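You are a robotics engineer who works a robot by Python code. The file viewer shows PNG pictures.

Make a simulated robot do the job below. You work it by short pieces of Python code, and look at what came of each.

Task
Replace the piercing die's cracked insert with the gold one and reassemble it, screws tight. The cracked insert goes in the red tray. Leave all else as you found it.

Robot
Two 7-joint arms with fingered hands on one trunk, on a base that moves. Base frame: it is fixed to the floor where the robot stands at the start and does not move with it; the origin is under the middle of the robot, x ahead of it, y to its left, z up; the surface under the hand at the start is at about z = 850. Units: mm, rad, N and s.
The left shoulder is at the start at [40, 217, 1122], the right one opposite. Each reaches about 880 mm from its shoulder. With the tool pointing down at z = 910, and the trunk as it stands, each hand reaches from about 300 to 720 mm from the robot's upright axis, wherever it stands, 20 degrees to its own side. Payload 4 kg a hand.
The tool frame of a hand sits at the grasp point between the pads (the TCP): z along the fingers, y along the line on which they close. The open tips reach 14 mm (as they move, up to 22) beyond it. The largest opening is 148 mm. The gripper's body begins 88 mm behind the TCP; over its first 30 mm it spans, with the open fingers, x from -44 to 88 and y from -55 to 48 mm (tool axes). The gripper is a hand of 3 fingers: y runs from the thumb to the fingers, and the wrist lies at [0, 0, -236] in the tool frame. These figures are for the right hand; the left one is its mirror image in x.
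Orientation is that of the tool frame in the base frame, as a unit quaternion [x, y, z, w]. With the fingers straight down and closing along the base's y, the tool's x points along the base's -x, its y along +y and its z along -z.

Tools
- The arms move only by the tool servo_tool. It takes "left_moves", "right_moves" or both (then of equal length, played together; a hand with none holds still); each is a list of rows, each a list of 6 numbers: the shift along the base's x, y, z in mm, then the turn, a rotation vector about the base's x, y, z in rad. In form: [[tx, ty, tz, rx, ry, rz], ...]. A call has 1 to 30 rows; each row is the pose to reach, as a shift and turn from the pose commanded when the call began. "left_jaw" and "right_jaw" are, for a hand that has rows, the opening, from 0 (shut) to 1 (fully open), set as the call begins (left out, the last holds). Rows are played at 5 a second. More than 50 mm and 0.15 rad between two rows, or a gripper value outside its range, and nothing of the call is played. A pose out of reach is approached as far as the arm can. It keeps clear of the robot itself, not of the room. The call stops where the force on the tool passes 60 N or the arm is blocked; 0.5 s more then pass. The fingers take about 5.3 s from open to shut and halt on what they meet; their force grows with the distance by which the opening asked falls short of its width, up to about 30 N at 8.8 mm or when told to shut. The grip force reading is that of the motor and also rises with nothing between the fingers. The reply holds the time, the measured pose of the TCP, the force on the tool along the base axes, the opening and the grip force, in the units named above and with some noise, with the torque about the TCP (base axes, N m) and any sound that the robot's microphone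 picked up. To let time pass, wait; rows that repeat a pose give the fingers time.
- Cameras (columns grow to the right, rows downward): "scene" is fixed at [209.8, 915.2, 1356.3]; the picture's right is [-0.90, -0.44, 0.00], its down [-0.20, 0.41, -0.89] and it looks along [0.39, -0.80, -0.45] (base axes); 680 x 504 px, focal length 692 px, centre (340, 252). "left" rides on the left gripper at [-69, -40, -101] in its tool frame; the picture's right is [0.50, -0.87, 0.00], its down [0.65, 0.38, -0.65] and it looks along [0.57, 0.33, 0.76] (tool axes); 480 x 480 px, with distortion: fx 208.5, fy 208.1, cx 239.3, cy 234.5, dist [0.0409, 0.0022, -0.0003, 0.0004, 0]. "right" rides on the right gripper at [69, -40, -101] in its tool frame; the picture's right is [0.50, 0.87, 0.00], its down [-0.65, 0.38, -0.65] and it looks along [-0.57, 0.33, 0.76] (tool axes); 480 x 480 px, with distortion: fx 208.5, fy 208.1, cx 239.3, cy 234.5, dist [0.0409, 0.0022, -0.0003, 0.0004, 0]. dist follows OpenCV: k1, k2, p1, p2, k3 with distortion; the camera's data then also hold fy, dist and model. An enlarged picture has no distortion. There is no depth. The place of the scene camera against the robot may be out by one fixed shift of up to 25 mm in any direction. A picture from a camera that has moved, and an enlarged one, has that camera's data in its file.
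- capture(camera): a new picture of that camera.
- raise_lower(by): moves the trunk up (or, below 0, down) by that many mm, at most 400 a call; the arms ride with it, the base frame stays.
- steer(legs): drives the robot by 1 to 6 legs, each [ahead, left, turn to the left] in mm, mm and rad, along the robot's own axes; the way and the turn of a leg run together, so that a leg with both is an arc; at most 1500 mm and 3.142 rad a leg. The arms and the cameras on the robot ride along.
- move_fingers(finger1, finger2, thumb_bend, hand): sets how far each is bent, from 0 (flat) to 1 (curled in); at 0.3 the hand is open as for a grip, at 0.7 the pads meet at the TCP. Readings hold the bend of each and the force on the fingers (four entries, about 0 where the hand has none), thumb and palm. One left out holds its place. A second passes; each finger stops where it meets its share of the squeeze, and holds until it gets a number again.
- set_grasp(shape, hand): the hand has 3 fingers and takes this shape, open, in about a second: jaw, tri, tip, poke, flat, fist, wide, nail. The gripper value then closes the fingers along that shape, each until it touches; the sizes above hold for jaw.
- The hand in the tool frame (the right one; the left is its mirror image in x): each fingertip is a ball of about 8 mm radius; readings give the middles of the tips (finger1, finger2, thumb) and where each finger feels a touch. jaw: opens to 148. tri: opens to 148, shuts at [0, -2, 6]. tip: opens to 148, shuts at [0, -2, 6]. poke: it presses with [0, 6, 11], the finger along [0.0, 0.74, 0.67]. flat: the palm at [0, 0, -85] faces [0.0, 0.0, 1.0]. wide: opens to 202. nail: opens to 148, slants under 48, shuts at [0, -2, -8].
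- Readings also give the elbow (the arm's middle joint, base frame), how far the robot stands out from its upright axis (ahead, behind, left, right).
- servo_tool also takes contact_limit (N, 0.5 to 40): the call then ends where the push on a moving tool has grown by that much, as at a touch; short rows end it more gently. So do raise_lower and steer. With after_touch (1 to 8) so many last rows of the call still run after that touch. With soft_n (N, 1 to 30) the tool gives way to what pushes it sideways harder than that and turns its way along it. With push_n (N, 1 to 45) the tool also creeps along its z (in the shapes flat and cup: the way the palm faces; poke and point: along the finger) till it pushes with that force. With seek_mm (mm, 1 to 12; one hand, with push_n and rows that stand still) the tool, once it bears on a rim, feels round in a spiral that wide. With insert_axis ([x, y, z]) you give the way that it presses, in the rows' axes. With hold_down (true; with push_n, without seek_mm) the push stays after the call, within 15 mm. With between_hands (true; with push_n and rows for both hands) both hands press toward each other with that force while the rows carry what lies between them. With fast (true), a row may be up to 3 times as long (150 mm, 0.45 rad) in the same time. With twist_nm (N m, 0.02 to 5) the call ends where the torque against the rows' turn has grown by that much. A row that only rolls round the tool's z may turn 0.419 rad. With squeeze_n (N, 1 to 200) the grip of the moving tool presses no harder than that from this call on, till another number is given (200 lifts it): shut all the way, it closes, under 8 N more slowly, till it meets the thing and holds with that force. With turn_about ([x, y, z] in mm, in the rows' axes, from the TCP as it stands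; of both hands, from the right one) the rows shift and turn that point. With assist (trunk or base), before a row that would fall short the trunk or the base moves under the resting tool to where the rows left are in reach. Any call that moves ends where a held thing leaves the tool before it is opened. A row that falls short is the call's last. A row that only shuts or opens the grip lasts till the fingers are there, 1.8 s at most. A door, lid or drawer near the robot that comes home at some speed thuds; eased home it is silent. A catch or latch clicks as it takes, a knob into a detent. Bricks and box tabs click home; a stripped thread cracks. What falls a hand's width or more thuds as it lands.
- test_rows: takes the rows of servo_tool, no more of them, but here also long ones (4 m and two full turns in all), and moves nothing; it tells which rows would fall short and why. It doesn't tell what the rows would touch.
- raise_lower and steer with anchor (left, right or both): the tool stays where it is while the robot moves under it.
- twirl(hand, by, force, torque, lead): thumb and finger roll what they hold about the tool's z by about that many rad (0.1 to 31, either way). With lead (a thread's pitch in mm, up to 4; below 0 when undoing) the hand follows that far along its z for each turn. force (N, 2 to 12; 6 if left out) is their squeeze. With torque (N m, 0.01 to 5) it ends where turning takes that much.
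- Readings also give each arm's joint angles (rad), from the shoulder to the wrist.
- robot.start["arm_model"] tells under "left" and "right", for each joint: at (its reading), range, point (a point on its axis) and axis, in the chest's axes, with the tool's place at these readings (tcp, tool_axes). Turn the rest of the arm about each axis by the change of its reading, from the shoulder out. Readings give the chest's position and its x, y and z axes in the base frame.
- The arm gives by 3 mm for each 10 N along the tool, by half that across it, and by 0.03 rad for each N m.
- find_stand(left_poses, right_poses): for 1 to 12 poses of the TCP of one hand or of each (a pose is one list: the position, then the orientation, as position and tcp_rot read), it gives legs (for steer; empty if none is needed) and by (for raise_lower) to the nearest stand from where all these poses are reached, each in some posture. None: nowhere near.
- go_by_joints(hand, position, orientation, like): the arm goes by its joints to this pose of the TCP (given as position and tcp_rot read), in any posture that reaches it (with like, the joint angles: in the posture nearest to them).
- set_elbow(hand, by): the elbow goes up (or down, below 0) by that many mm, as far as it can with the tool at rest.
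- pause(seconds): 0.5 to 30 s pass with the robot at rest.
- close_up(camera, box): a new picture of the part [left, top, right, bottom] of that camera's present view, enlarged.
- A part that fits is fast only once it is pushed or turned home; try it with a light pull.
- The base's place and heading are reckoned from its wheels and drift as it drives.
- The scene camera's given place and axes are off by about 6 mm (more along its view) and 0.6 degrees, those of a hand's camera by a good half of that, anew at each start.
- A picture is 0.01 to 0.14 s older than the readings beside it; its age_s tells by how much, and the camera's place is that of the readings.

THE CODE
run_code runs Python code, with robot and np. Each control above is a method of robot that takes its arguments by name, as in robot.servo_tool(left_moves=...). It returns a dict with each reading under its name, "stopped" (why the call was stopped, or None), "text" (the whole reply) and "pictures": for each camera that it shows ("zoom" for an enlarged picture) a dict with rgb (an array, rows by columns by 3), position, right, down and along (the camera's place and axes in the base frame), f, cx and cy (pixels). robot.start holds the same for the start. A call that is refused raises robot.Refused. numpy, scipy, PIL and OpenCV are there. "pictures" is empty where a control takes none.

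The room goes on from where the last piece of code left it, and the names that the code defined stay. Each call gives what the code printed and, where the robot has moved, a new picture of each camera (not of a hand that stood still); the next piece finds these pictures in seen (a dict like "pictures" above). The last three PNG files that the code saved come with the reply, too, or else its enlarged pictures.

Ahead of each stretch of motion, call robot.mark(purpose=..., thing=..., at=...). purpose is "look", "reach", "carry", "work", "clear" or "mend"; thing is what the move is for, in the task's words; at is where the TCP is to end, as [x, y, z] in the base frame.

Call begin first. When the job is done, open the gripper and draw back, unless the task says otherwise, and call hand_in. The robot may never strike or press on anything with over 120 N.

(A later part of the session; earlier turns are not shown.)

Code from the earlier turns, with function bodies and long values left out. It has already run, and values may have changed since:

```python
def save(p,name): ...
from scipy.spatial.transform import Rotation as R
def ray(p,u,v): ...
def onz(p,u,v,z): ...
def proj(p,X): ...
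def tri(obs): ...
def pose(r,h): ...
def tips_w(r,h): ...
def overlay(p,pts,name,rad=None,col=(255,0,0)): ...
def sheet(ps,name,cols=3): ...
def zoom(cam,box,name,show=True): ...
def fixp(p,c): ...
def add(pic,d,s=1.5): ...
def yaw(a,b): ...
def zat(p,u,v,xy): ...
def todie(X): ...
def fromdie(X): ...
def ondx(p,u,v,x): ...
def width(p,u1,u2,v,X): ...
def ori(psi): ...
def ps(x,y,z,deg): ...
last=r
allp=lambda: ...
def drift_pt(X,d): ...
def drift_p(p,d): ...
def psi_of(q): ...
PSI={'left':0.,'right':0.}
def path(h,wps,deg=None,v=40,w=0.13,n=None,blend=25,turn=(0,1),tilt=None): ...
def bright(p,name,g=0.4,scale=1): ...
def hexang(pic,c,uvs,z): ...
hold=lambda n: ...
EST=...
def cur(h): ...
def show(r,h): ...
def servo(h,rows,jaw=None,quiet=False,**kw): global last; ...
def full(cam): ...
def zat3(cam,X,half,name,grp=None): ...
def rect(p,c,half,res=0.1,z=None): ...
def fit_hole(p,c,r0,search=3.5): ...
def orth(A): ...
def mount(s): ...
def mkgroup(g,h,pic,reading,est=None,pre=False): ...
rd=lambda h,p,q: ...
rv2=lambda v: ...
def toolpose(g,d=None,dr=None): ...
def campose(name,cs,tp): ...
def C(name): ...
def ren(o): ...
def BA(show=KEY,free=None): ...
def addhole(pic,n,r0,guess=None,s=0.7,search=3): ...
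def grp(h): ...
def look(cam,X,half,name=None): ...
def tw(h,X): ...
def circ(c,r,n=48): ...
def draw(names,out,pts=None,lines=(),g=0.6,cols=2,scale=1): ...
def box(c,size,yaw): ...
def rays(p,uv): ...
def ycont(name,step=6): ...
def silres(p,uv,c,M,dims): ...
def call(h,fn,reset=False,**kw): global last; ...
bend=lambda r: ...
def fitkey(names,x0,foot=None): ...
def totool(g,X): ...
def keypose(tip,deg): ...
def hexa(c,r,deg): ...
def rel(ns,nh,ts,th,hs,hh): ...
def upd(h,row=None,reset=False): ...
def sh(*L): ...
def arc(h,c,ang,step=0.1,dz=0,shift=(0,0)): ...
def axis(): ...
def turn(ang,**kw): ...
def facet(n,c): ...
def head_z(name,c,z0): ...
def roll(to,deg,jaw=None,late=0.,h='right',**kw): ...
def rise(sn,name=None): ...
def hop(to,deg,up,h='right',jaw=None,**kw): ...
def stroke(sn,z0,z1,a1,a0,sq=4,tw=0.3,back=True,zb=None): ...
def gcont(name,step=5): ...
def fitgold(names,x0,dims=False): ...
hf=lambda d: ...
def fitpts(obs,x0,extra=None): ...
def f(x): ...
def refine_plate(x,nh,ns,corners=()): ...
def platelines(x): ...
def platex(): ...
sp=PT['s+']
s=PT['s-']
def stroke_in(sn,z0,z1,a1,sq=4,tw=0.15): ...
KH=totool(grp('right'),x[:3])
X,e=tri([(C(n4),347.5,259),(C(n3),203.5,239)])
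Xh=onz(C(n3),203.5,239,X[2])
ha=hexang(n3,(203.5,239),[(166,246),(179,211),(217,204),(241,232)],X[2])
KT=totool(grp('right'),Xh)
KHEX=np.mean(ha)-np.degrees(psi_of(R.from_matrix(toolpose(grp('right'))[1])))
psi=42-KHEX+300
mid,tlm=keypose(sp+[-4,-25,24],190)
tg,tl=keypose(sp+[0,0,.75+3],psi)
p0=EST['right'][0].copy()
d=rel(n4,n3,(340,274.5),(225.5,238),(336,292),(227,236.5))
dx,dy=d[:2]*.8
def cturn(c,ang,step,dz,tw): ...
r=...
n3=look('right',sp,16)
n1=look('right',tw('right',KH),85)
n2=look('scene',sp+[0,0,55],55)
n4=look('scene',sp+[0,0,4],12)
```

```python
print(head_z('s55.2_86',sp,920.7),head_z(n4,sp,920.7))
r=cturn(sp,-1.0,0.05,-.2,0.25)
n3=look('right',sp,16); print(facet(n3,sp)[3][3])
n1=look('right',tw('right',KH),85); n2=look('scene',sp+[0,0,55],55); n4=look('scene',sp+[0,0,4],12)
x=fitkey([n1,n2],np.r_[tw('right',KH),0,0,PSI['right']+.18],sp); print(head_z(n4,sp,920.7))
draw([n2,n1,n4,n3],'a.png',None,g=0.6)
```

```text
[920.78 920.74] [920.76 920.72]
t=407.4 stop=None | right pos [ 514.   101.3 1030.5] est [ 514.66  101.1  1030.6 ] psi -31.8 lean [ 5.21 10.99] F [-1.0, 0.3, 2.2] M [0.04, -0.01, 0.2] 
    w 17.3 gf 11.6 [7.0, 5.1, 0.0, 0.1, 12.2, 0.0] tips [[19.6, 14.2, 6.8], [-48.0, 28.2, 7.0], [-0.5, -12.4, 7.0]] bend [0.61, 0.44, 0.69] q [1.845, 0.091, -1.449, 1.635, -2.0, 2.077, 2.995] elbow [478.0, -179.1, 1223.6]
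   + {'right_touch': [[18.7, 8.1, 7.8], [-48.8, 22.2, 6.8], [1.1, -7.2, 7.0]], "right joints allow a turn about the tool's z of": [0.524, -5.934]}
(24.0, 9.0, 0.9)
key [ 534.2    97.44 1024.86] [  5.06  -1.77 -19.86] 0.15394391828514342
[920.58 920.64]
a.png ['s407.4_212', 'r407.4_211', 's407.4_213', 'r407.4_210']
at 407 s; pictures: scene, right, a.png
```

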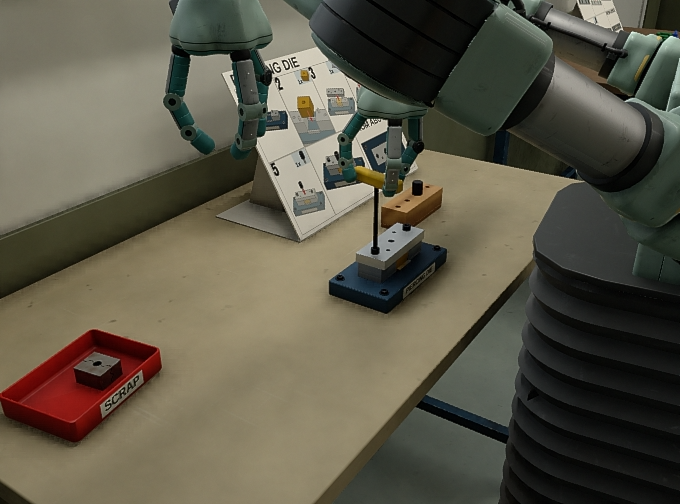

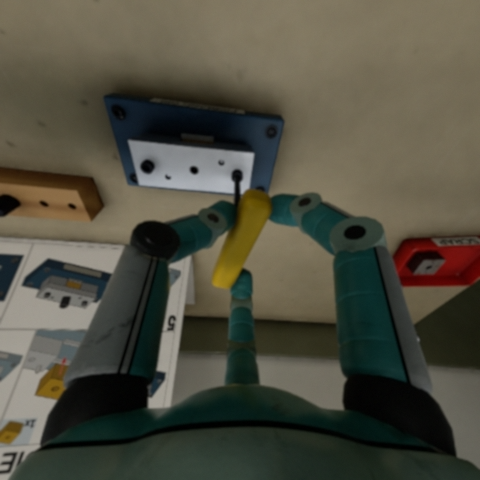

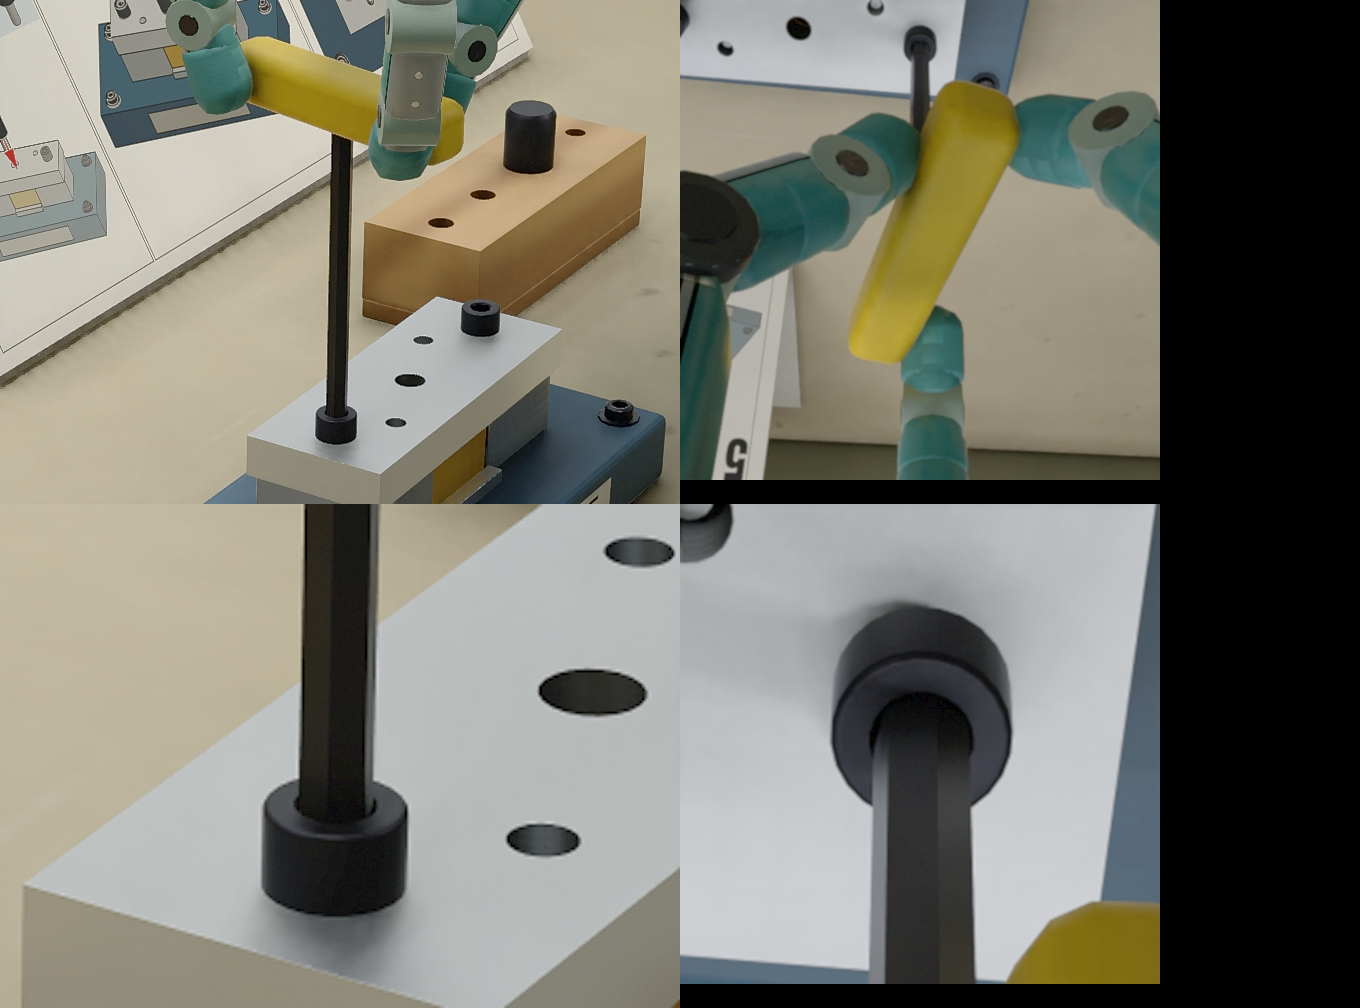

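```python
r=turn(-0.36,step=0.03,twist_nm=0.27)
n3=look('right',sp,16); print(facet(n3,sp)[3][3])
n1=look('right',tw('right',KH),85); n2=look('scene',sp+[0,0,55],55); n4=look('scene',sp+[0,0,4],12)
x=fitkey([n1,n2],np.r_[tw('right',KH),0,0,PSI['right']+.22],sp); print(head_z(n4,sp,920.7))
draw([n2,n1,n4,n3],'a.png',None,g=0.6)
```

```text
t=410.1 stop=None | right pos [ 516.7  107.9 1029.7] est [ 516.96  107.49 1030.2 ] psi -52.2 lean [9.79 6.34] F [0.1, -0.6, -1.5] M [0.0, 0.03, 0.32] 
    w 17.2 gf 13.6 [5.3, 7.7, 0.0, 0.0, 13.6, 0.0] tips [[20.4, 12.1, 5.8], [-46.6, 28.2, 4.5], [-0.1, -11.5, 6.0]] bend [0.62, 0.45, 0.68] q [1.627, 0.01, -1.155, 1.611, -2.576, 2.606, 3.032] elbow [495.5, -150.6, 1155.4]
   + {'right_touch': [[18.7, 7.1, 4.2], [-47.9, 22.8, 3.8], [0.9, -8.0, 5.6]], "right joints allow a turn about the tool's z of": [0.175, -6.283]}
(24.0, 6.0, 13.4)
key [ 534.04   97.05 1024.92] [  1.61  -2.09 -38.35] 0.23649596518539973
[920.56 920.62]
a.png ['s410.1_216', 'r410.1_215', 's410.1_217', 'r410.1_214']
at 410 s; pictures: scene, right, a.png
```

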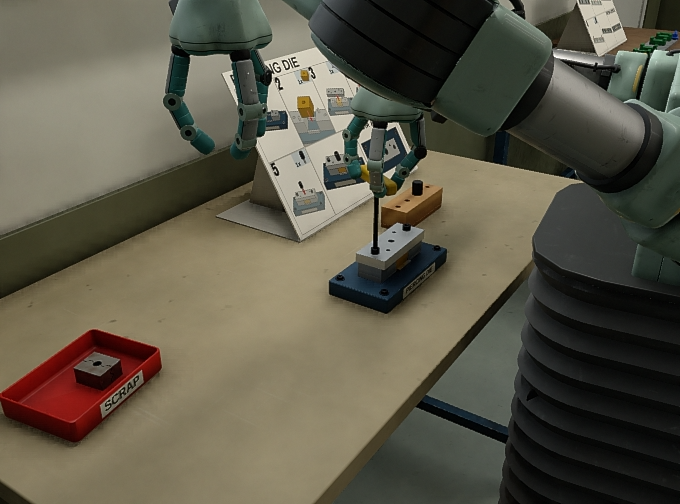

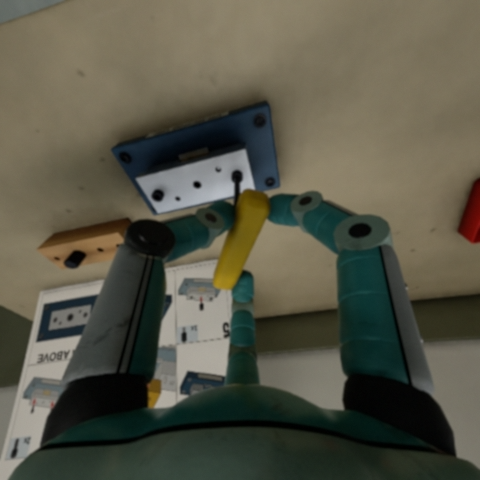

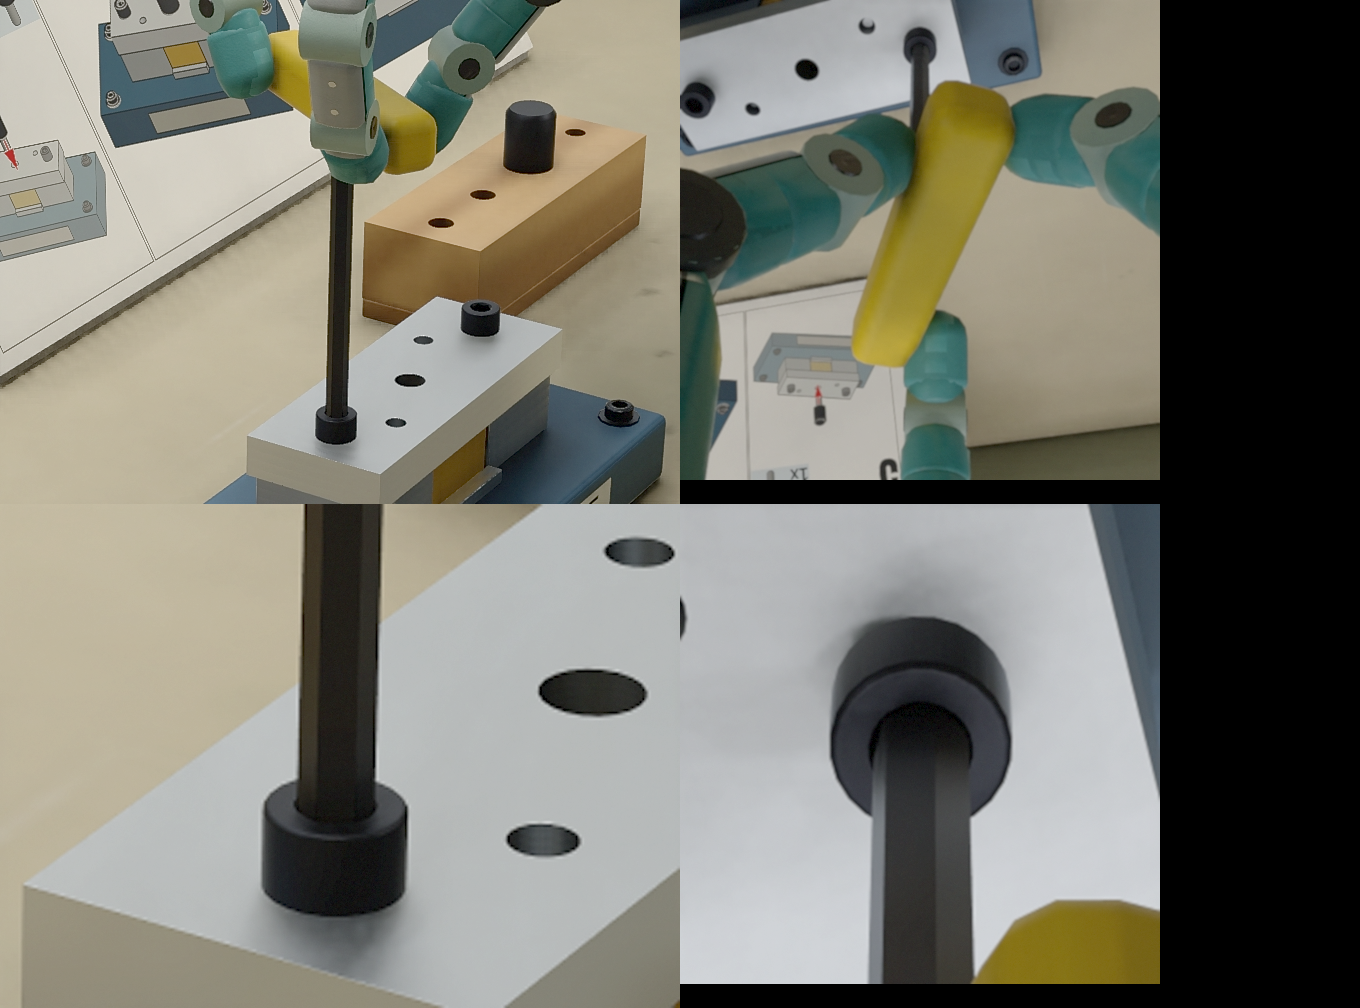

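```python
r=turn(0.11,step=0.06,quiet=True); print(r['right_moment'],r['right_finger forces'],r['right_fingertips'])
psi=51.5-KHEX+180; tg,tl=keypose(s+[0,.8,4],psi)
robot.mark(purpose='carry',thing='hex key',at=list(tg))
r=servo('right',sh([0,0,2],[0,0,5],[0,0,10]),contact_limit=8,quiet=True); print(r['stopped'])
p0=EST['right'][0].copy()
r=servo('right',path('right',[p0+[0,-5,6],tg+[0,0,9],tg],psi,tilt=tl,blend=5,w=.146,turn=(0,.97)))
n3=look('right',s+[0,0,2],20); n4=look('scene',s+[0,0,4],12)
draw([n4,n3],'a.png',[tw('right',KT)],g=0.45); print(tw('right',KT))
```

```text
[0.02, 0.02, 0.01] [4.2, 1.3, 0.1, 0.0, 5.3, 0.0] [[21.5, 12.8, 7.6], [-45.2, 31.1, 7.8], [-0.2, -11.9, 8.0]]
None
t=418.3 stop=None | right pos [ 540.6    3.6 1040.9] est [ 540.26    3.82 1040.6 ] psi 161.1 lean [-15.12 -17.77] F [0.1, -0.6, 3.6] M [0.02, -0.04, 0.03] 
    w 18.7 gf 6.3 [5.3, 1.6, 0.0, 0.0, 7.1, 0.1] tips [[21.3, 13.6, 8.4], [-42.8, 28.8, 6.0], [-0.2, -11.7, 8.5]] bend [0.6, 0.46, 0.7] q [1.963, 0.319, -1.606, 1.702, -1.843, 1.993, -0.518] elbow [455.8, -258.6, 1259.1]
   + {'right_touch': [[21.5, 7.8, 7.4], [-44.6, 23.1, 5.2], [1.5, -6.9, 8.5]], "right joints allow a turn about the tool's z of": [4.014, -2.443]}
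a.png ['s418.3_219', 'r418.3_218']
[521.3    2.84 925.8 ]
at 418 s; pictures: scene, right, a.png
```

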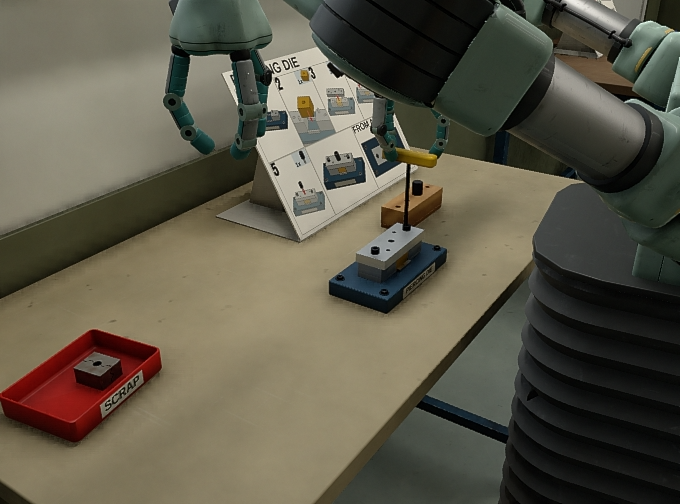

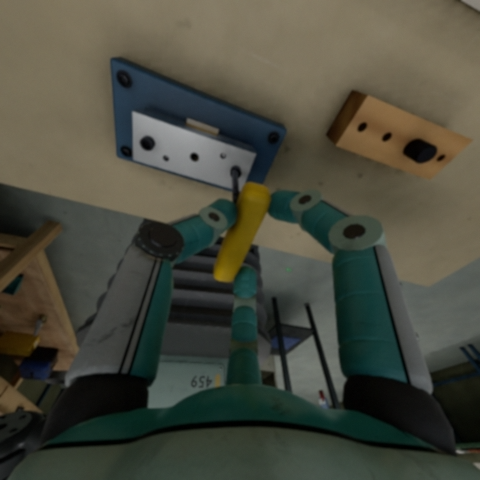

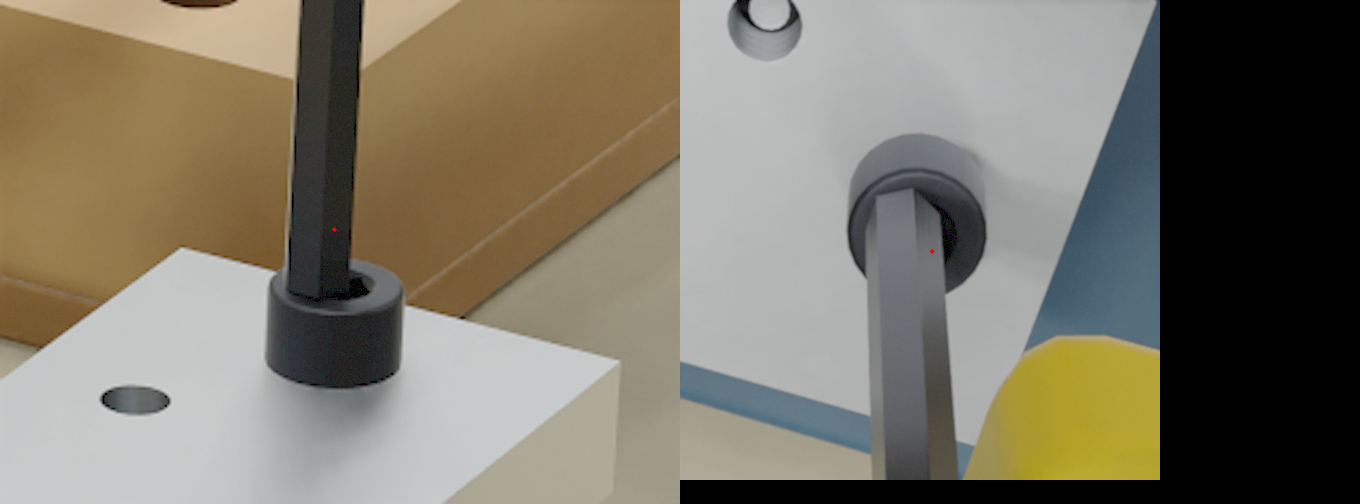

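```python
d=rel(n4,n3,(317.5,288),(222.5,223),(337,284),(236.5,233)); dx,dy=d[:2]
robot.mark(purpose='mend',thing='hex key',at=list(EST['right'][0]+[dx,dy,-5]))
r=servo('right',sh([0,0,2.8],[dx,dy,3.4],[dx,dy,2.2],[dx,dy,2.2]))
n3=look('right',s+[0,0,2],20); n4=look('scene',s+[0,0,4],12)
draw([n4,n3],'a.png',None,g=0.45)
```

```text
tip [521.42   5.66 920.87] [0.3, 0.3] hole [520.33   4.05 920.71] [0.0, 0.0] hole-tip [-1.09 -1.61 -0.17]
t=419.8 stop=None | right pos [ 538.1    2.4 1043. ] est [ 538.67    2.3  1042.89] psi 160.9 lean [-13.51 -20.03] F [-0.6, 0.6, -1.1] M [-0.01, -0.03, 0.01] 
    w 19.0 gf 4.1 [3.5, 1.0, 0.0, 0.0, 4.4, 0.0] tips [[20.8, 13.5, 6.8], [-48.2, 28.5, 5.3], [0.1, -11.7, 6.9]] bend [0.6, 0.44, 0.69] q [1.967, 0.323, -1.604, 1.709, -1.84, 1.997, -0.515] elbow [459.5, -260.3, 1258.4]
   + {'right_touch': [[20.4, 8.1, 5.7], [-48.9, 21.1, 5.9], [1.1, -7.2, 6.3]], "right joints allow a turn about the tool's z of": [4.014, -2.443]}
a.png ['s419.8_221', 'r419.8_220']
at 420 s; pictures: scene, a.png
```

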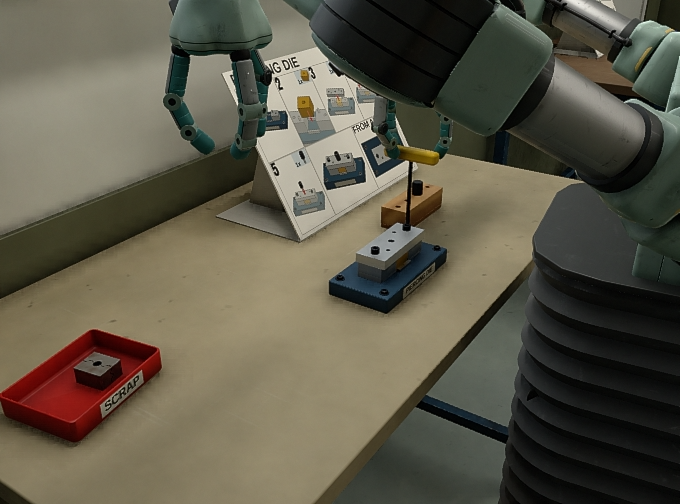

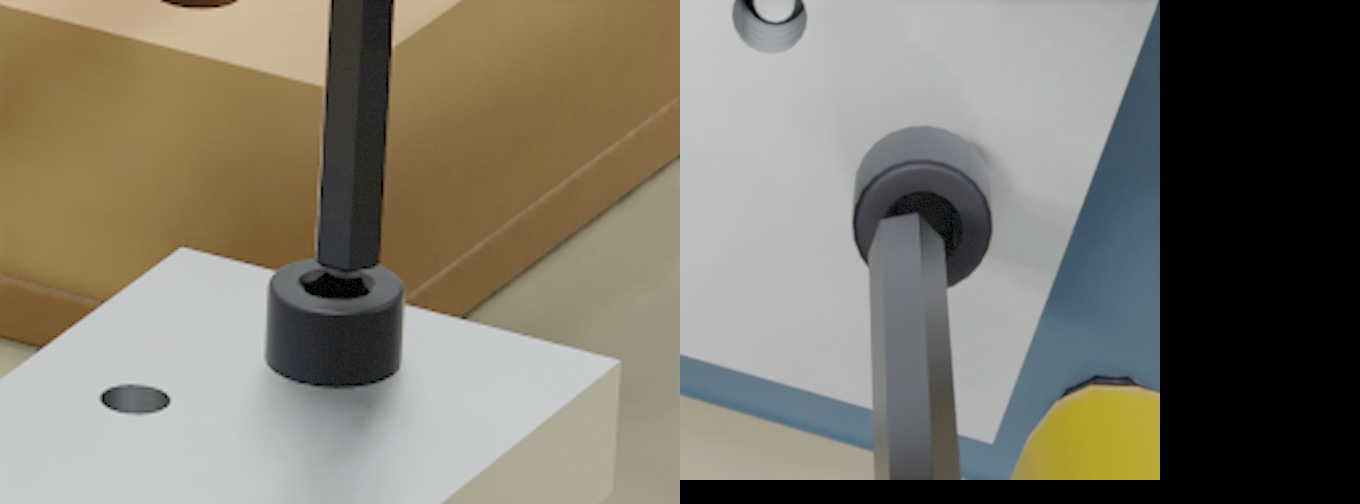

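```python
d=rel(n4,n3,(348,259),(226,246.5),(337,283),(242,226.5)); dx,dy=d[:2]*.75
r=servo('right',sh([dx,dy,-.8],[dx,dy,d[2]+.7],[dx,dy,d[2]+.7]))
n3=look('right',s+[0,0,2],20); n4=look('scene',s+[0,0,4],12)
draw([n4,n3],'a.png',None,g=0.45)
```

```text
tip [519.32   4.85 923.75] [0.3, 0.3] hole [520.41   3.66 920.66] [0.0, 0.0] hole-tip [ 1.09 -1.19 -3.1 ]
t=421.0 stop=None | right pos [ 539.6    1.6 1041.3] est [ 539.53    1.47 1040.77] psi 160.9 lean [-13.51 -20.03] F [-0.1, 0.5, 0.3] M [-0.01, 0.06, -0.02] 
    w 17.4 gf 10.9 [8.7, 2.4, 0.0, 0.0, 10.9, 0.0] tips [[20.9, 15.0, 6.3], [-56.6, 33.0, 4.9], [-0.2, -8.8, 6.9]] bend [0.6, 0.39, 0.7] q [1.963, 0.326, -1.606, 1.709, -1.843, 1.993, -0.517] elbow [453.8, -264.1, 1255.8]
   + {'right_touch': [[20.4, 10.3, 5.8], [-56.8, 26.0, 5.6], [1.6, -3.1, 7.2]], "right joints allow a turn about the tool's z of": [4.014, -2.443]}
a.png ['s421.0_223', 'r421.0_222']
at 421 s; pictures: scene, a.png
```

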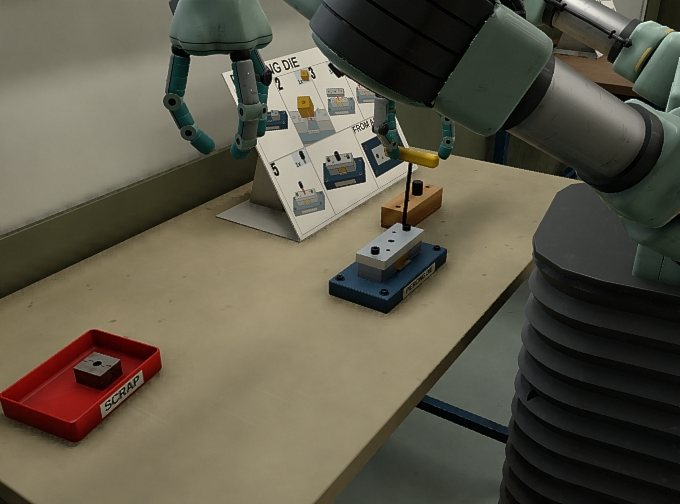

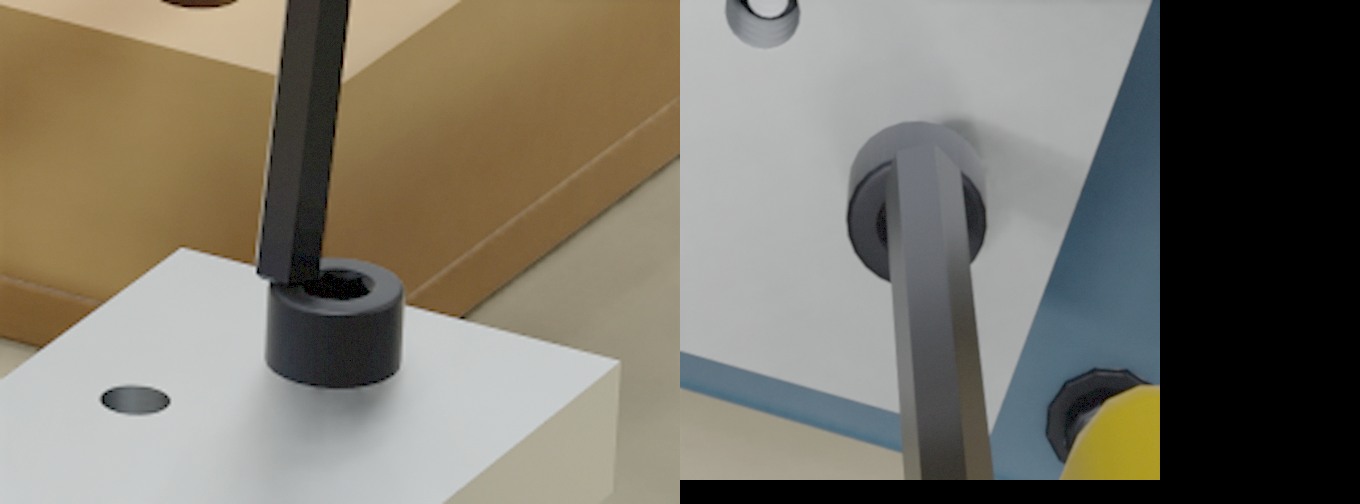

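```python
n1=look('right',tw('right',KH),85); n2=look('scene',tw('right',KH)+[0,0,-5],32)
d=rel(n4,n3,(288,273),(243,180),(337,284),(236,221))
x=fitkey([n1,n2],np.r_[tw('right',KH+[0,0,5]),0,0,PSI['right']+.22],s-d-[0,0,-30]); print(totool(grp('right'),x[:3]))
draw([n2,n1],'a.png',tw('right',last['right_touch']),g=0.6)
```

```text
tip [525.24   3.83 920.87] [0.2, 0.2] hole [520.65   3.55 920.36] [0.2, 0.2] hole-tip [-4.59 -0.28 -0.51]
key [ 520.54   -2.11 1029.31] [  4.15  -2.5  172.12] 0.18545197368911204
[-17.35   8.92  11.26]
a.png ['s421.0_225', 'r421.0_224']
at 421 s; pictures: a.png
```

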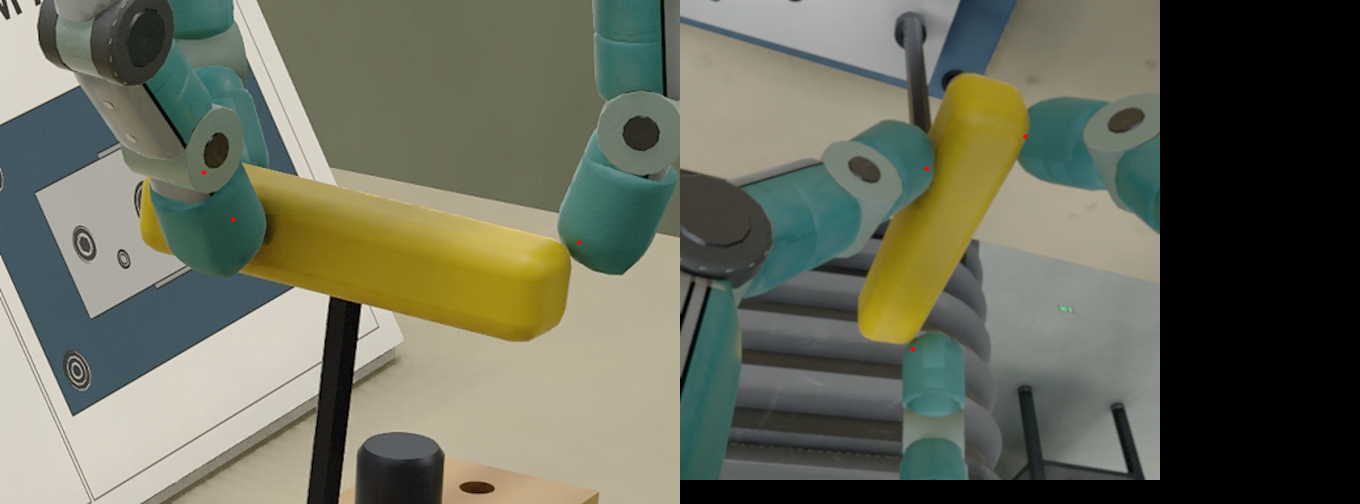

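```python
r=call('right','move_fingers',hand='right',finger1=bend(23),finger2=bend(53),thumb_bend=0.698); print(r['right_force'])
n1=look('right',tw('right',KH),85); n2=look('scene',tw('right',KH)+[0,0,-5],32)
n3=look('right',s+[0,0,2],20); n4=look('scene',s+[0,0,4],12)
draw([n4,n3,n2,n1],'a.png',None,g=0.5)
```

```text
t=421.9 stop=None | right pos [ 539.8    1.6 1040.9] est [ 539.6    1.5 1040.8] psi 160.9 lean [-13.51 -20.03] F [0.01, 0.12, 0.25] M [0.01, 0.02, 0.01] 
    w 18.5 gf 9.6 [6.2, 2.9, 0.1, 0.1, 9.2, 0.0] tips [[22.1, 13.4, 4.8], [-43.2, 26.9, 5.4], [0.1, -10.9, 6.2]] bend [0.6, 0.47, 0.69] q [1.962, 0.326, -1.607, 1.71, -1.843, 1.993, -0.517] elbow [453.8, -264.1, 1255.8]
   + {'right_touch': [[20.1, 9.7, 4.8], [-43.8, 21.3, 5.6], [1.2, -6.1, 6.9]]}
[-0.4, 0.1, -0.4]
a.png ['s421.9_229', 'r421.9_228', 's421.9_227', 'r421.9_226']
at 422 s; pictures: scene, a.png
```

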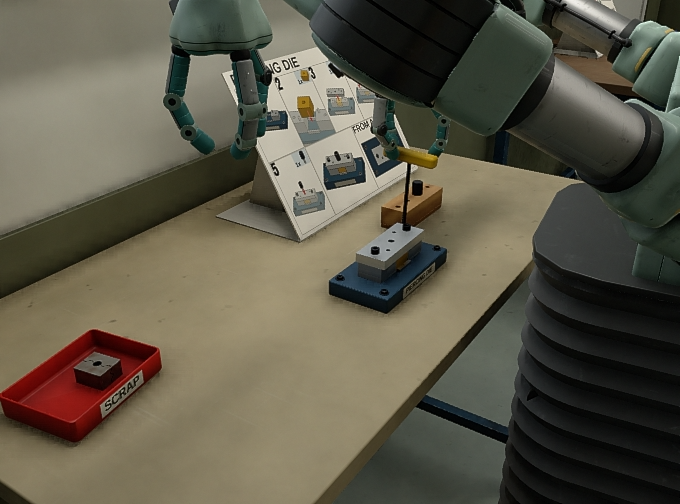

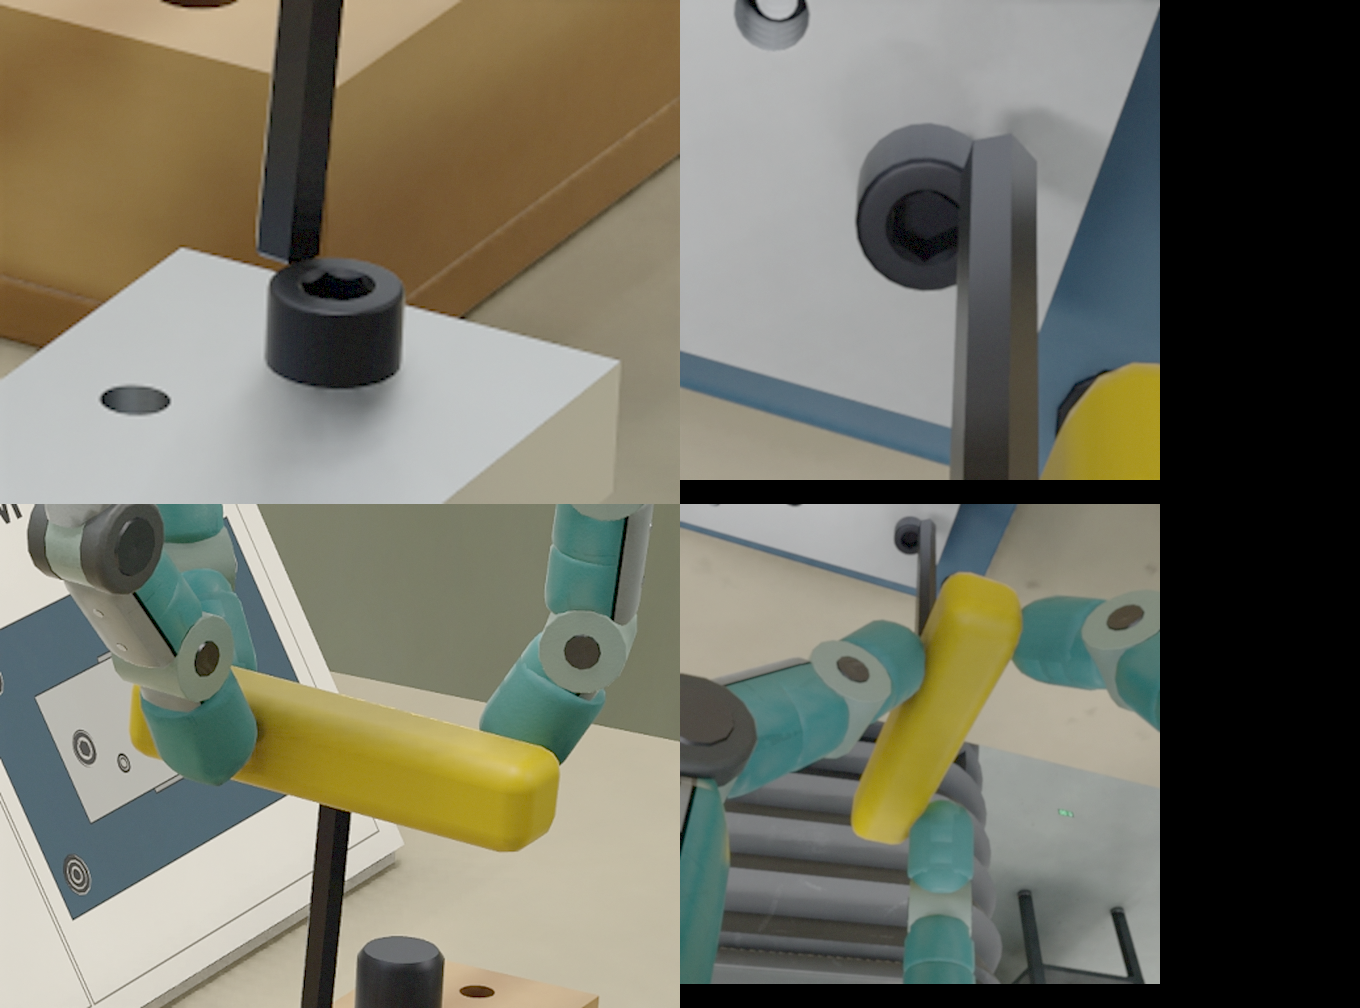

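```python
d=rel(n4,n3,(287.5,251),(319,168),(337,284),(246,225)); X=s-d
x=fitkey([n1,n2],np.r_[tw('right',KH+[0,0,5]),0,0,PSI['right']+.22],X+[-1,0,30]); g=grp('right'); KH=totool(g,x[:3]); KT=totool(g,X)
ha=hexang(n3,(319,168),[(281,175),(294,141),(332,133),(357,161)],X[2]); KHEX=np.mean(ha)-np.degrees(psi_of(R.from_matrix(toolpose(g)[1]))); print(KH,KT,ha,KHEX%60)
psi=51.5-KHEX; tg,tl=keypose(s+[0,0,1.6],psi); print(psi,tg,tl)
r=servo('right',path('right',[EST['right'][0]+[0,0,4],tg+[0,0,3.5],tg],psi,tilt=tl,n=7,blend=2)+[]); 
n3=look('right',s+[0,0,2],20); n4=look('scene',s+[0,0,4],12)
draw([n4,n3],'a.png',[tw('right',KT)],g=0.45)
```

```text
tip [527.4   -1.75 920.45] [0.1, 0.1] hole [520.53   3.68 920.48] [0.1, 0.1] hole-tip [-6.88  5.43  0.03]
key [ 521.92   -0.23 1029.27] [ -1.07  -2.65 171.89] 0.15747916208949242
[-16.74   6.73  11.13] [-10.41   3.92 119.7 ] [51.6 52.5 51.5 51.6] 10.861614842377591
160.6383851576224 [ 539.13    4.59 1041.  ] [-0.01  0.06  0.  ]
t=423.6 stop=None | right pos [ 539.     3.9 1040. ] est [ 539.1     4.41 1040.75] psi 161.0 lean [-60.47 -10.15] F [1.6, 0.2, -1.4] M [0.01, -0.03, 0.05] 
    w 18.6 gf 9.3 [6.4, 3.0, 0.1, 0.1, 9.3, 0.0] tips [[21.7, 13.4, 5.7], [-41.7, 28.1, 6.8], [0.1, -10.9, 6.2]] bend [0.6, 0.47, 0.69] q [1.955, 0.318, -1.606, 1.674, -1.813, 2.007, -0.546] elbow [462.1, -258.2, 1255.2]
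   + {'right_touch': [[21.4, 9.7, 5.8], [-44.1, 21.3, 6.2], [1.2, -6.6, 6.8]], "right joints allow a turn about the tool's z of": [4.014, -2.443]}
a.png ['s423.6_231', 'r423.6_230']
at 424 s; pictures: scene, a.png
```

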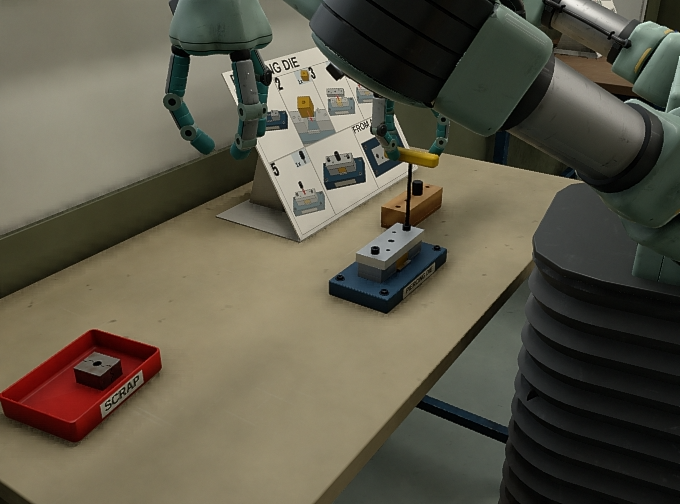

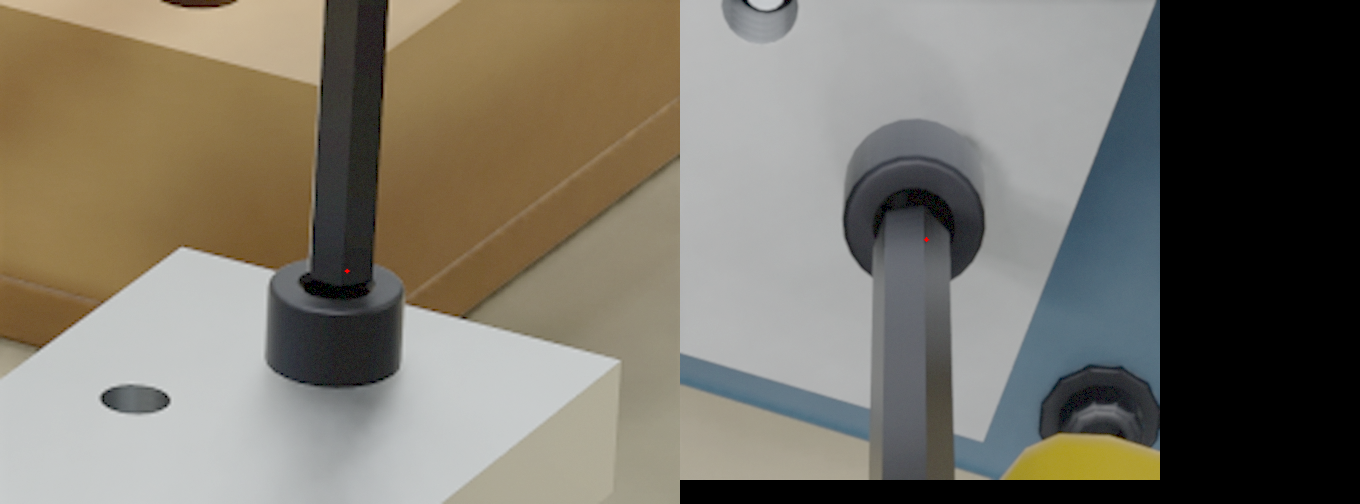

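```python
d=rel(n4,n3,(341,275),(231.5,239.5),(337,284),(234,222)); dx,dy=d[:2]*.8
r=servo('right',sh([dx,dy,-.2],[dx,dy,-1],[dx,dy,-1.8],[dx,dy,-2.8],[dx,dy,-2.8]))
n3=look('right',s+[0,0,2],20); n4=look('scene',s+[0,0,4],12)
draw([n4,n3],'a.png',[tw('right',KT)],g=0.45)
```

```text
tip [519.69   4.37 922.  ] [0.1, 0.1] hole [520.42   4.19 920.68] [0.2, 0.2] hole-tip [ 0.73 -0.19 -1.33]
t=424.6 stop=None | right pos [ 539.8    3.8 1038.4] est [ 539.71    4.16 1038.06] psi 161.0 lean [-60.47 -10.15] F [0.6, 0.4, 1.1] M [-0.01, 0.0, -0.01] 
    w 18.6 gf 9.1 [6.5, 2.9, 0.0, 0.1, 9.5, 0.0] tips [[22.2, 15.2, 6.1], [-41.7, 28.1, 6.8], [0.1, -10.9, 6.2]] bend [0.6, 0.47, 0.69] q [1.95, 0.319, -1.609, 1.672, -1.815, 2.004, -0.55] elbow [460.6, -262.2, 1255.3]
   + {'right_touch': [[20.1, 8.5, 4.5], [-43.0, 20.4, 6.1], [1.0, -5.9, 6.3]], "right joints allow a turn about the tool's z of": [4.014, -2.443]}
a.png ['s424.6_233', 'r424.6_232']
at 425 s; pictures: scene, a.png
```

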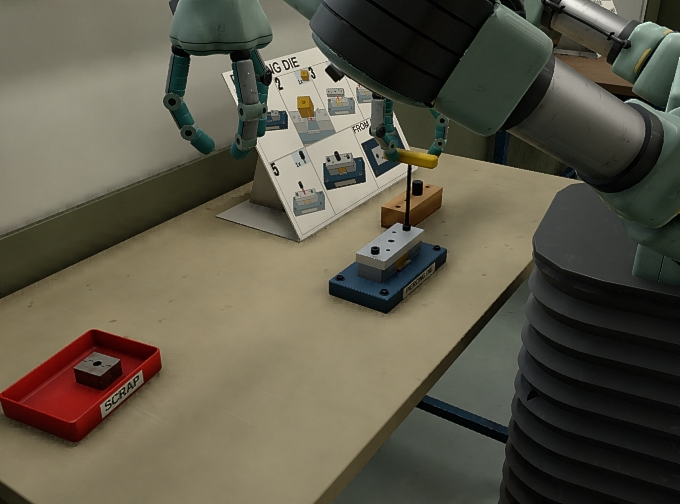

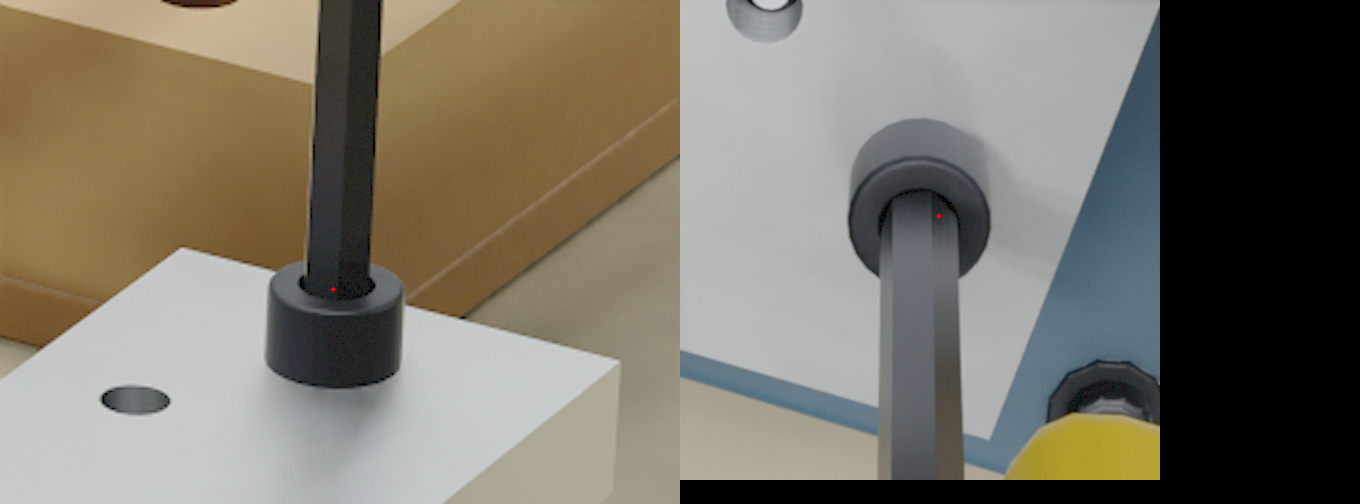

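```python
r=servo('right',sh([0,0,-1.4],[0,0,-2.8]),quiet=True); print(r['right_force'],r['right_position'])
if r['right_force'][2]<3:
    r=call('right','move_fingers',hand='right',finger1=bend(28),finger2=bend(56),thumb_bend=bend(17))
    tg=np.r_[s[:2],1024.9]-ori(np.radians(161)).apply([-16.5,6.3,5.3])
    r=servo('right',path('right',[tg],161,n=3))
    r=call('right','move_fingers',hand='right',finger1=bend(22.5),finger2=bend(52.5),thumb_bend=0.698); print(r['right_force'])
n1=look('right',np.r_[s[:2],1025],85); n2=look('scene',s+[0,0,55],55)
x=fitkey([n1,n2],np.r_[s[:2],1025,0,0,PSI['right']+.19],s); print(totool(grp('right'),x[:3]))
draw([n2,n1],'a.png',None,g=0.6)
```

```text
[1.3, 0.2, 2.6] [538.6, 3.4, 1037.7]
t=427.1 stop=None | right pos [ 539.     3.2 1037.2] est [ 538.9     3.4  1037.21] psi 161.1 lean [-60.47 -10.21] F [-0.29, -0.23, 0.54] M [-0.01, 0.01, 0.05] 
    w 21.4 gf 1.7 [0.1, 1.2, 0.0, 0.1, 1.3, 0.0] tips [[22.8, 14.5, 6.7], [-43.0, 27.3, 5.7], [0.8, -15.3, 5.7]] bend [0.6, 0.47, 0.67] q [1.944, 0.318, -1.611, 1.672, -1.817, 1.998, -0.546] elbow [461.6, -261.3, 1252.1]
   + {'right_touch': [None, [-45.1, 20.4, 6.7], [1.0, -8.3, 6.0]]}
t=428.0 stop=stopped in row 2 (right hand): the held thing left the tool; the commanded pose is now the measured one | right pos [ 539.5    5.2 1030.7] est [ 539.49    5.19 1030.7 ] psi 160.7 lean [-17.74   3.02] F [0.2, -0.8, -0.3] M [-0.03, -0.02, -0.01] 
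    w 24.5 gf 0.0 [0.0, 0.0, 0.1, 0.0, 0.0, 0.0] tips [[23.4, 13.7, 6.1], [-47.9, 28.3, 6.3], [0.1, -18.0, 6.3]] bend [0.59, 0.44, 0.65] q [1.934, 0.33, -1.597, 1.726, -1.847, 1.965, -0.483] elbow [462.1, -264.1, 1248.6]
   + {"right joints allow a turn about the tool's z of": [4.014, -2.443], 'stopped in row 2 (right hand)': 'the held thing left the tool; the commanded pose is now the measured one'}
t=429.2 stop=None | right pos [ 539.3    4.7 1030.2] est [ 539.39    4.95 1030.45] psi 160.7 lean [-20.38  -0.58] F [0.43, -0.1, 0.93] M [-0.08, 0.0, 0.05] 
    w 17.2 gf 14.5 [11.1, 3.4, 0.1, 0.0, 13.8, 0.0] tips [[20.2, 11.6, 6.2], [-46.2, 24.8, 5.4], [-0.9, -12.4, 5.6]] bend [0.61, 0.46, 0.67] q [1.934, 0.33, -1.599, 1.726, -1.847, 1.965, -0.483] elbow [462.1, -264.1, 1248.6]
   + {'right_touch': [[18.7, 7.4, 6.0], [-46.3, 19.2, 5.6], [0.3, -8.0, 6.1]]}
[0.3, -0.5, -0.3]
key [ 525.      5.05 1024.41] [  0.06   3.18 170.89] 0.19782070539286867
[-13.11   4.27   5.68]
a.png ['s429.2_235', 'r429.2_234']
at 429 s; pictures: scene, right, a.png
```

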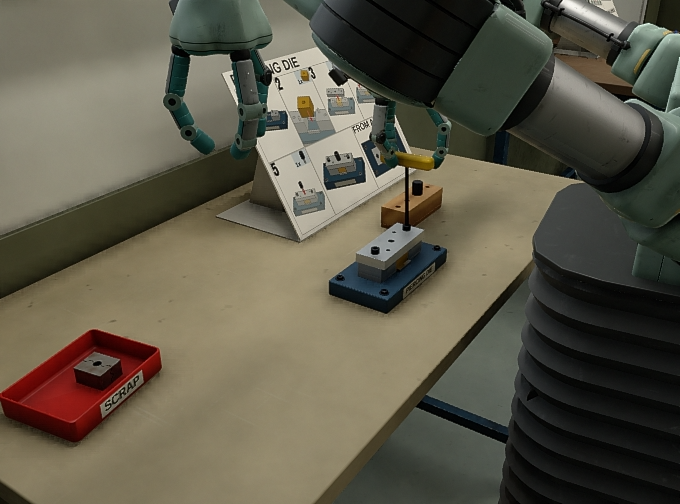

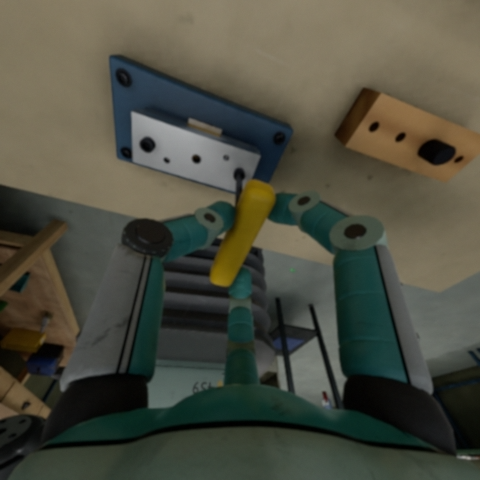

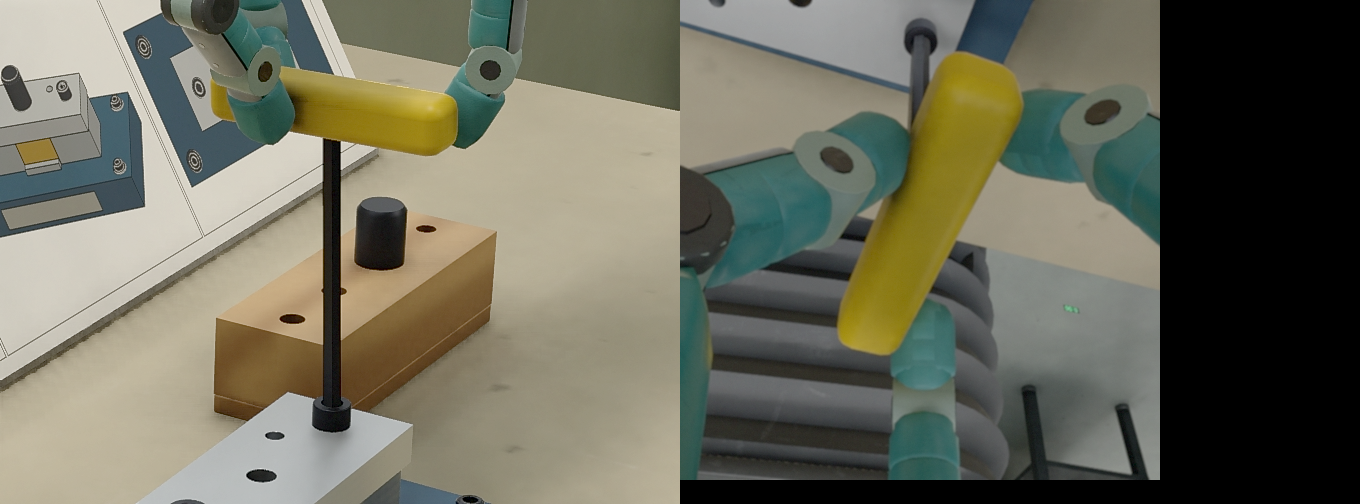

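```python
g=grp('right'); KH=totool(g,x[:3]); KT=totool(g,np.r_[s[:2],916.5]); tg,tl=keypose(np.r_[s[:2],916.3],155)
robot.mark(purpose='work',thing='screws',at=list(tg))
r=servo('right',path('right',[tg],155,tilt=tl,n=3),quiet=True); print(r['right_force'],r['right_moment'])
def report(c):
    n3=look('right',c,16); print(facet(n3,c)[3][3])
    n1=look('right',tw('right',KH),85); n2=look('scene',c+[0,0,55],55); n4=look('scene',c+[0,0,4],12)
    x=fitkey([n1,n2],np.r_[tw('right',KH),0,0,PSI['right']+.22],c); print(head_z(n4,c,920.7),totool(grp('right'),x[:3]))
    draw([n2,n1,n4,n3],'a.png',None,g=0.6); return x
r=cturn(s,-1.5,0.06,-.3,0.45); x=report(s)
```

```text
[-0.3, -0.8, 0.2] [-0.1, -0.01, 0.04]
t=436.3 stop=stopped in row 20 (right hand): the torque grew by the amount asked; the commanded pose is now the measured one | right pos [ 523.8   -7.6 1030.1] est [ 523.76   -7.62 1030.1 ] psi 91.6 lean [ 20.07 -19.51] F [1.4, 1.0, 1.2] M [0.05, 0.01, 0.14] 
    w 18.5 gf 6.1 [2.2, 3.0, 0.1, 0.1, 6.3, 0.0] tips [[20.7, 11.8, 6.0], [-47.3, 29.0, 5.9], [0.2, -12.6, 7.0]] bend [0.61, 0.45, 0.69] q [1.88, 0.37, -1.501, 1.836, -1.972, 2.075, 0.756] elbow [463.3, -276.9, 1233.1]
   + {'right_touch': [[20.0, 6.1, 6.4], [-48.3, 22.9, 6.1], [0.4, -7.8, 7.1]], "right joints allow a turn about the tool's z of": [2.618, -3.84], 'stopped in row 20 (right hand)': 'the torque grew by the amount asked; the commanded pose is now the measured one'}
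(24.0, 10.0, 7.1)
key [ 518.16    4.95 1024.51] [  0.84   1.87 105.34] 0.16319356879618807
[918.88 920.54] [-13.12   5.37   4.33]
a.png ['s436.3_238', 'r436.3_237', 's436.3_239', 'r436.3_236']
at 436 s; pictures: scene, right, a.png
```

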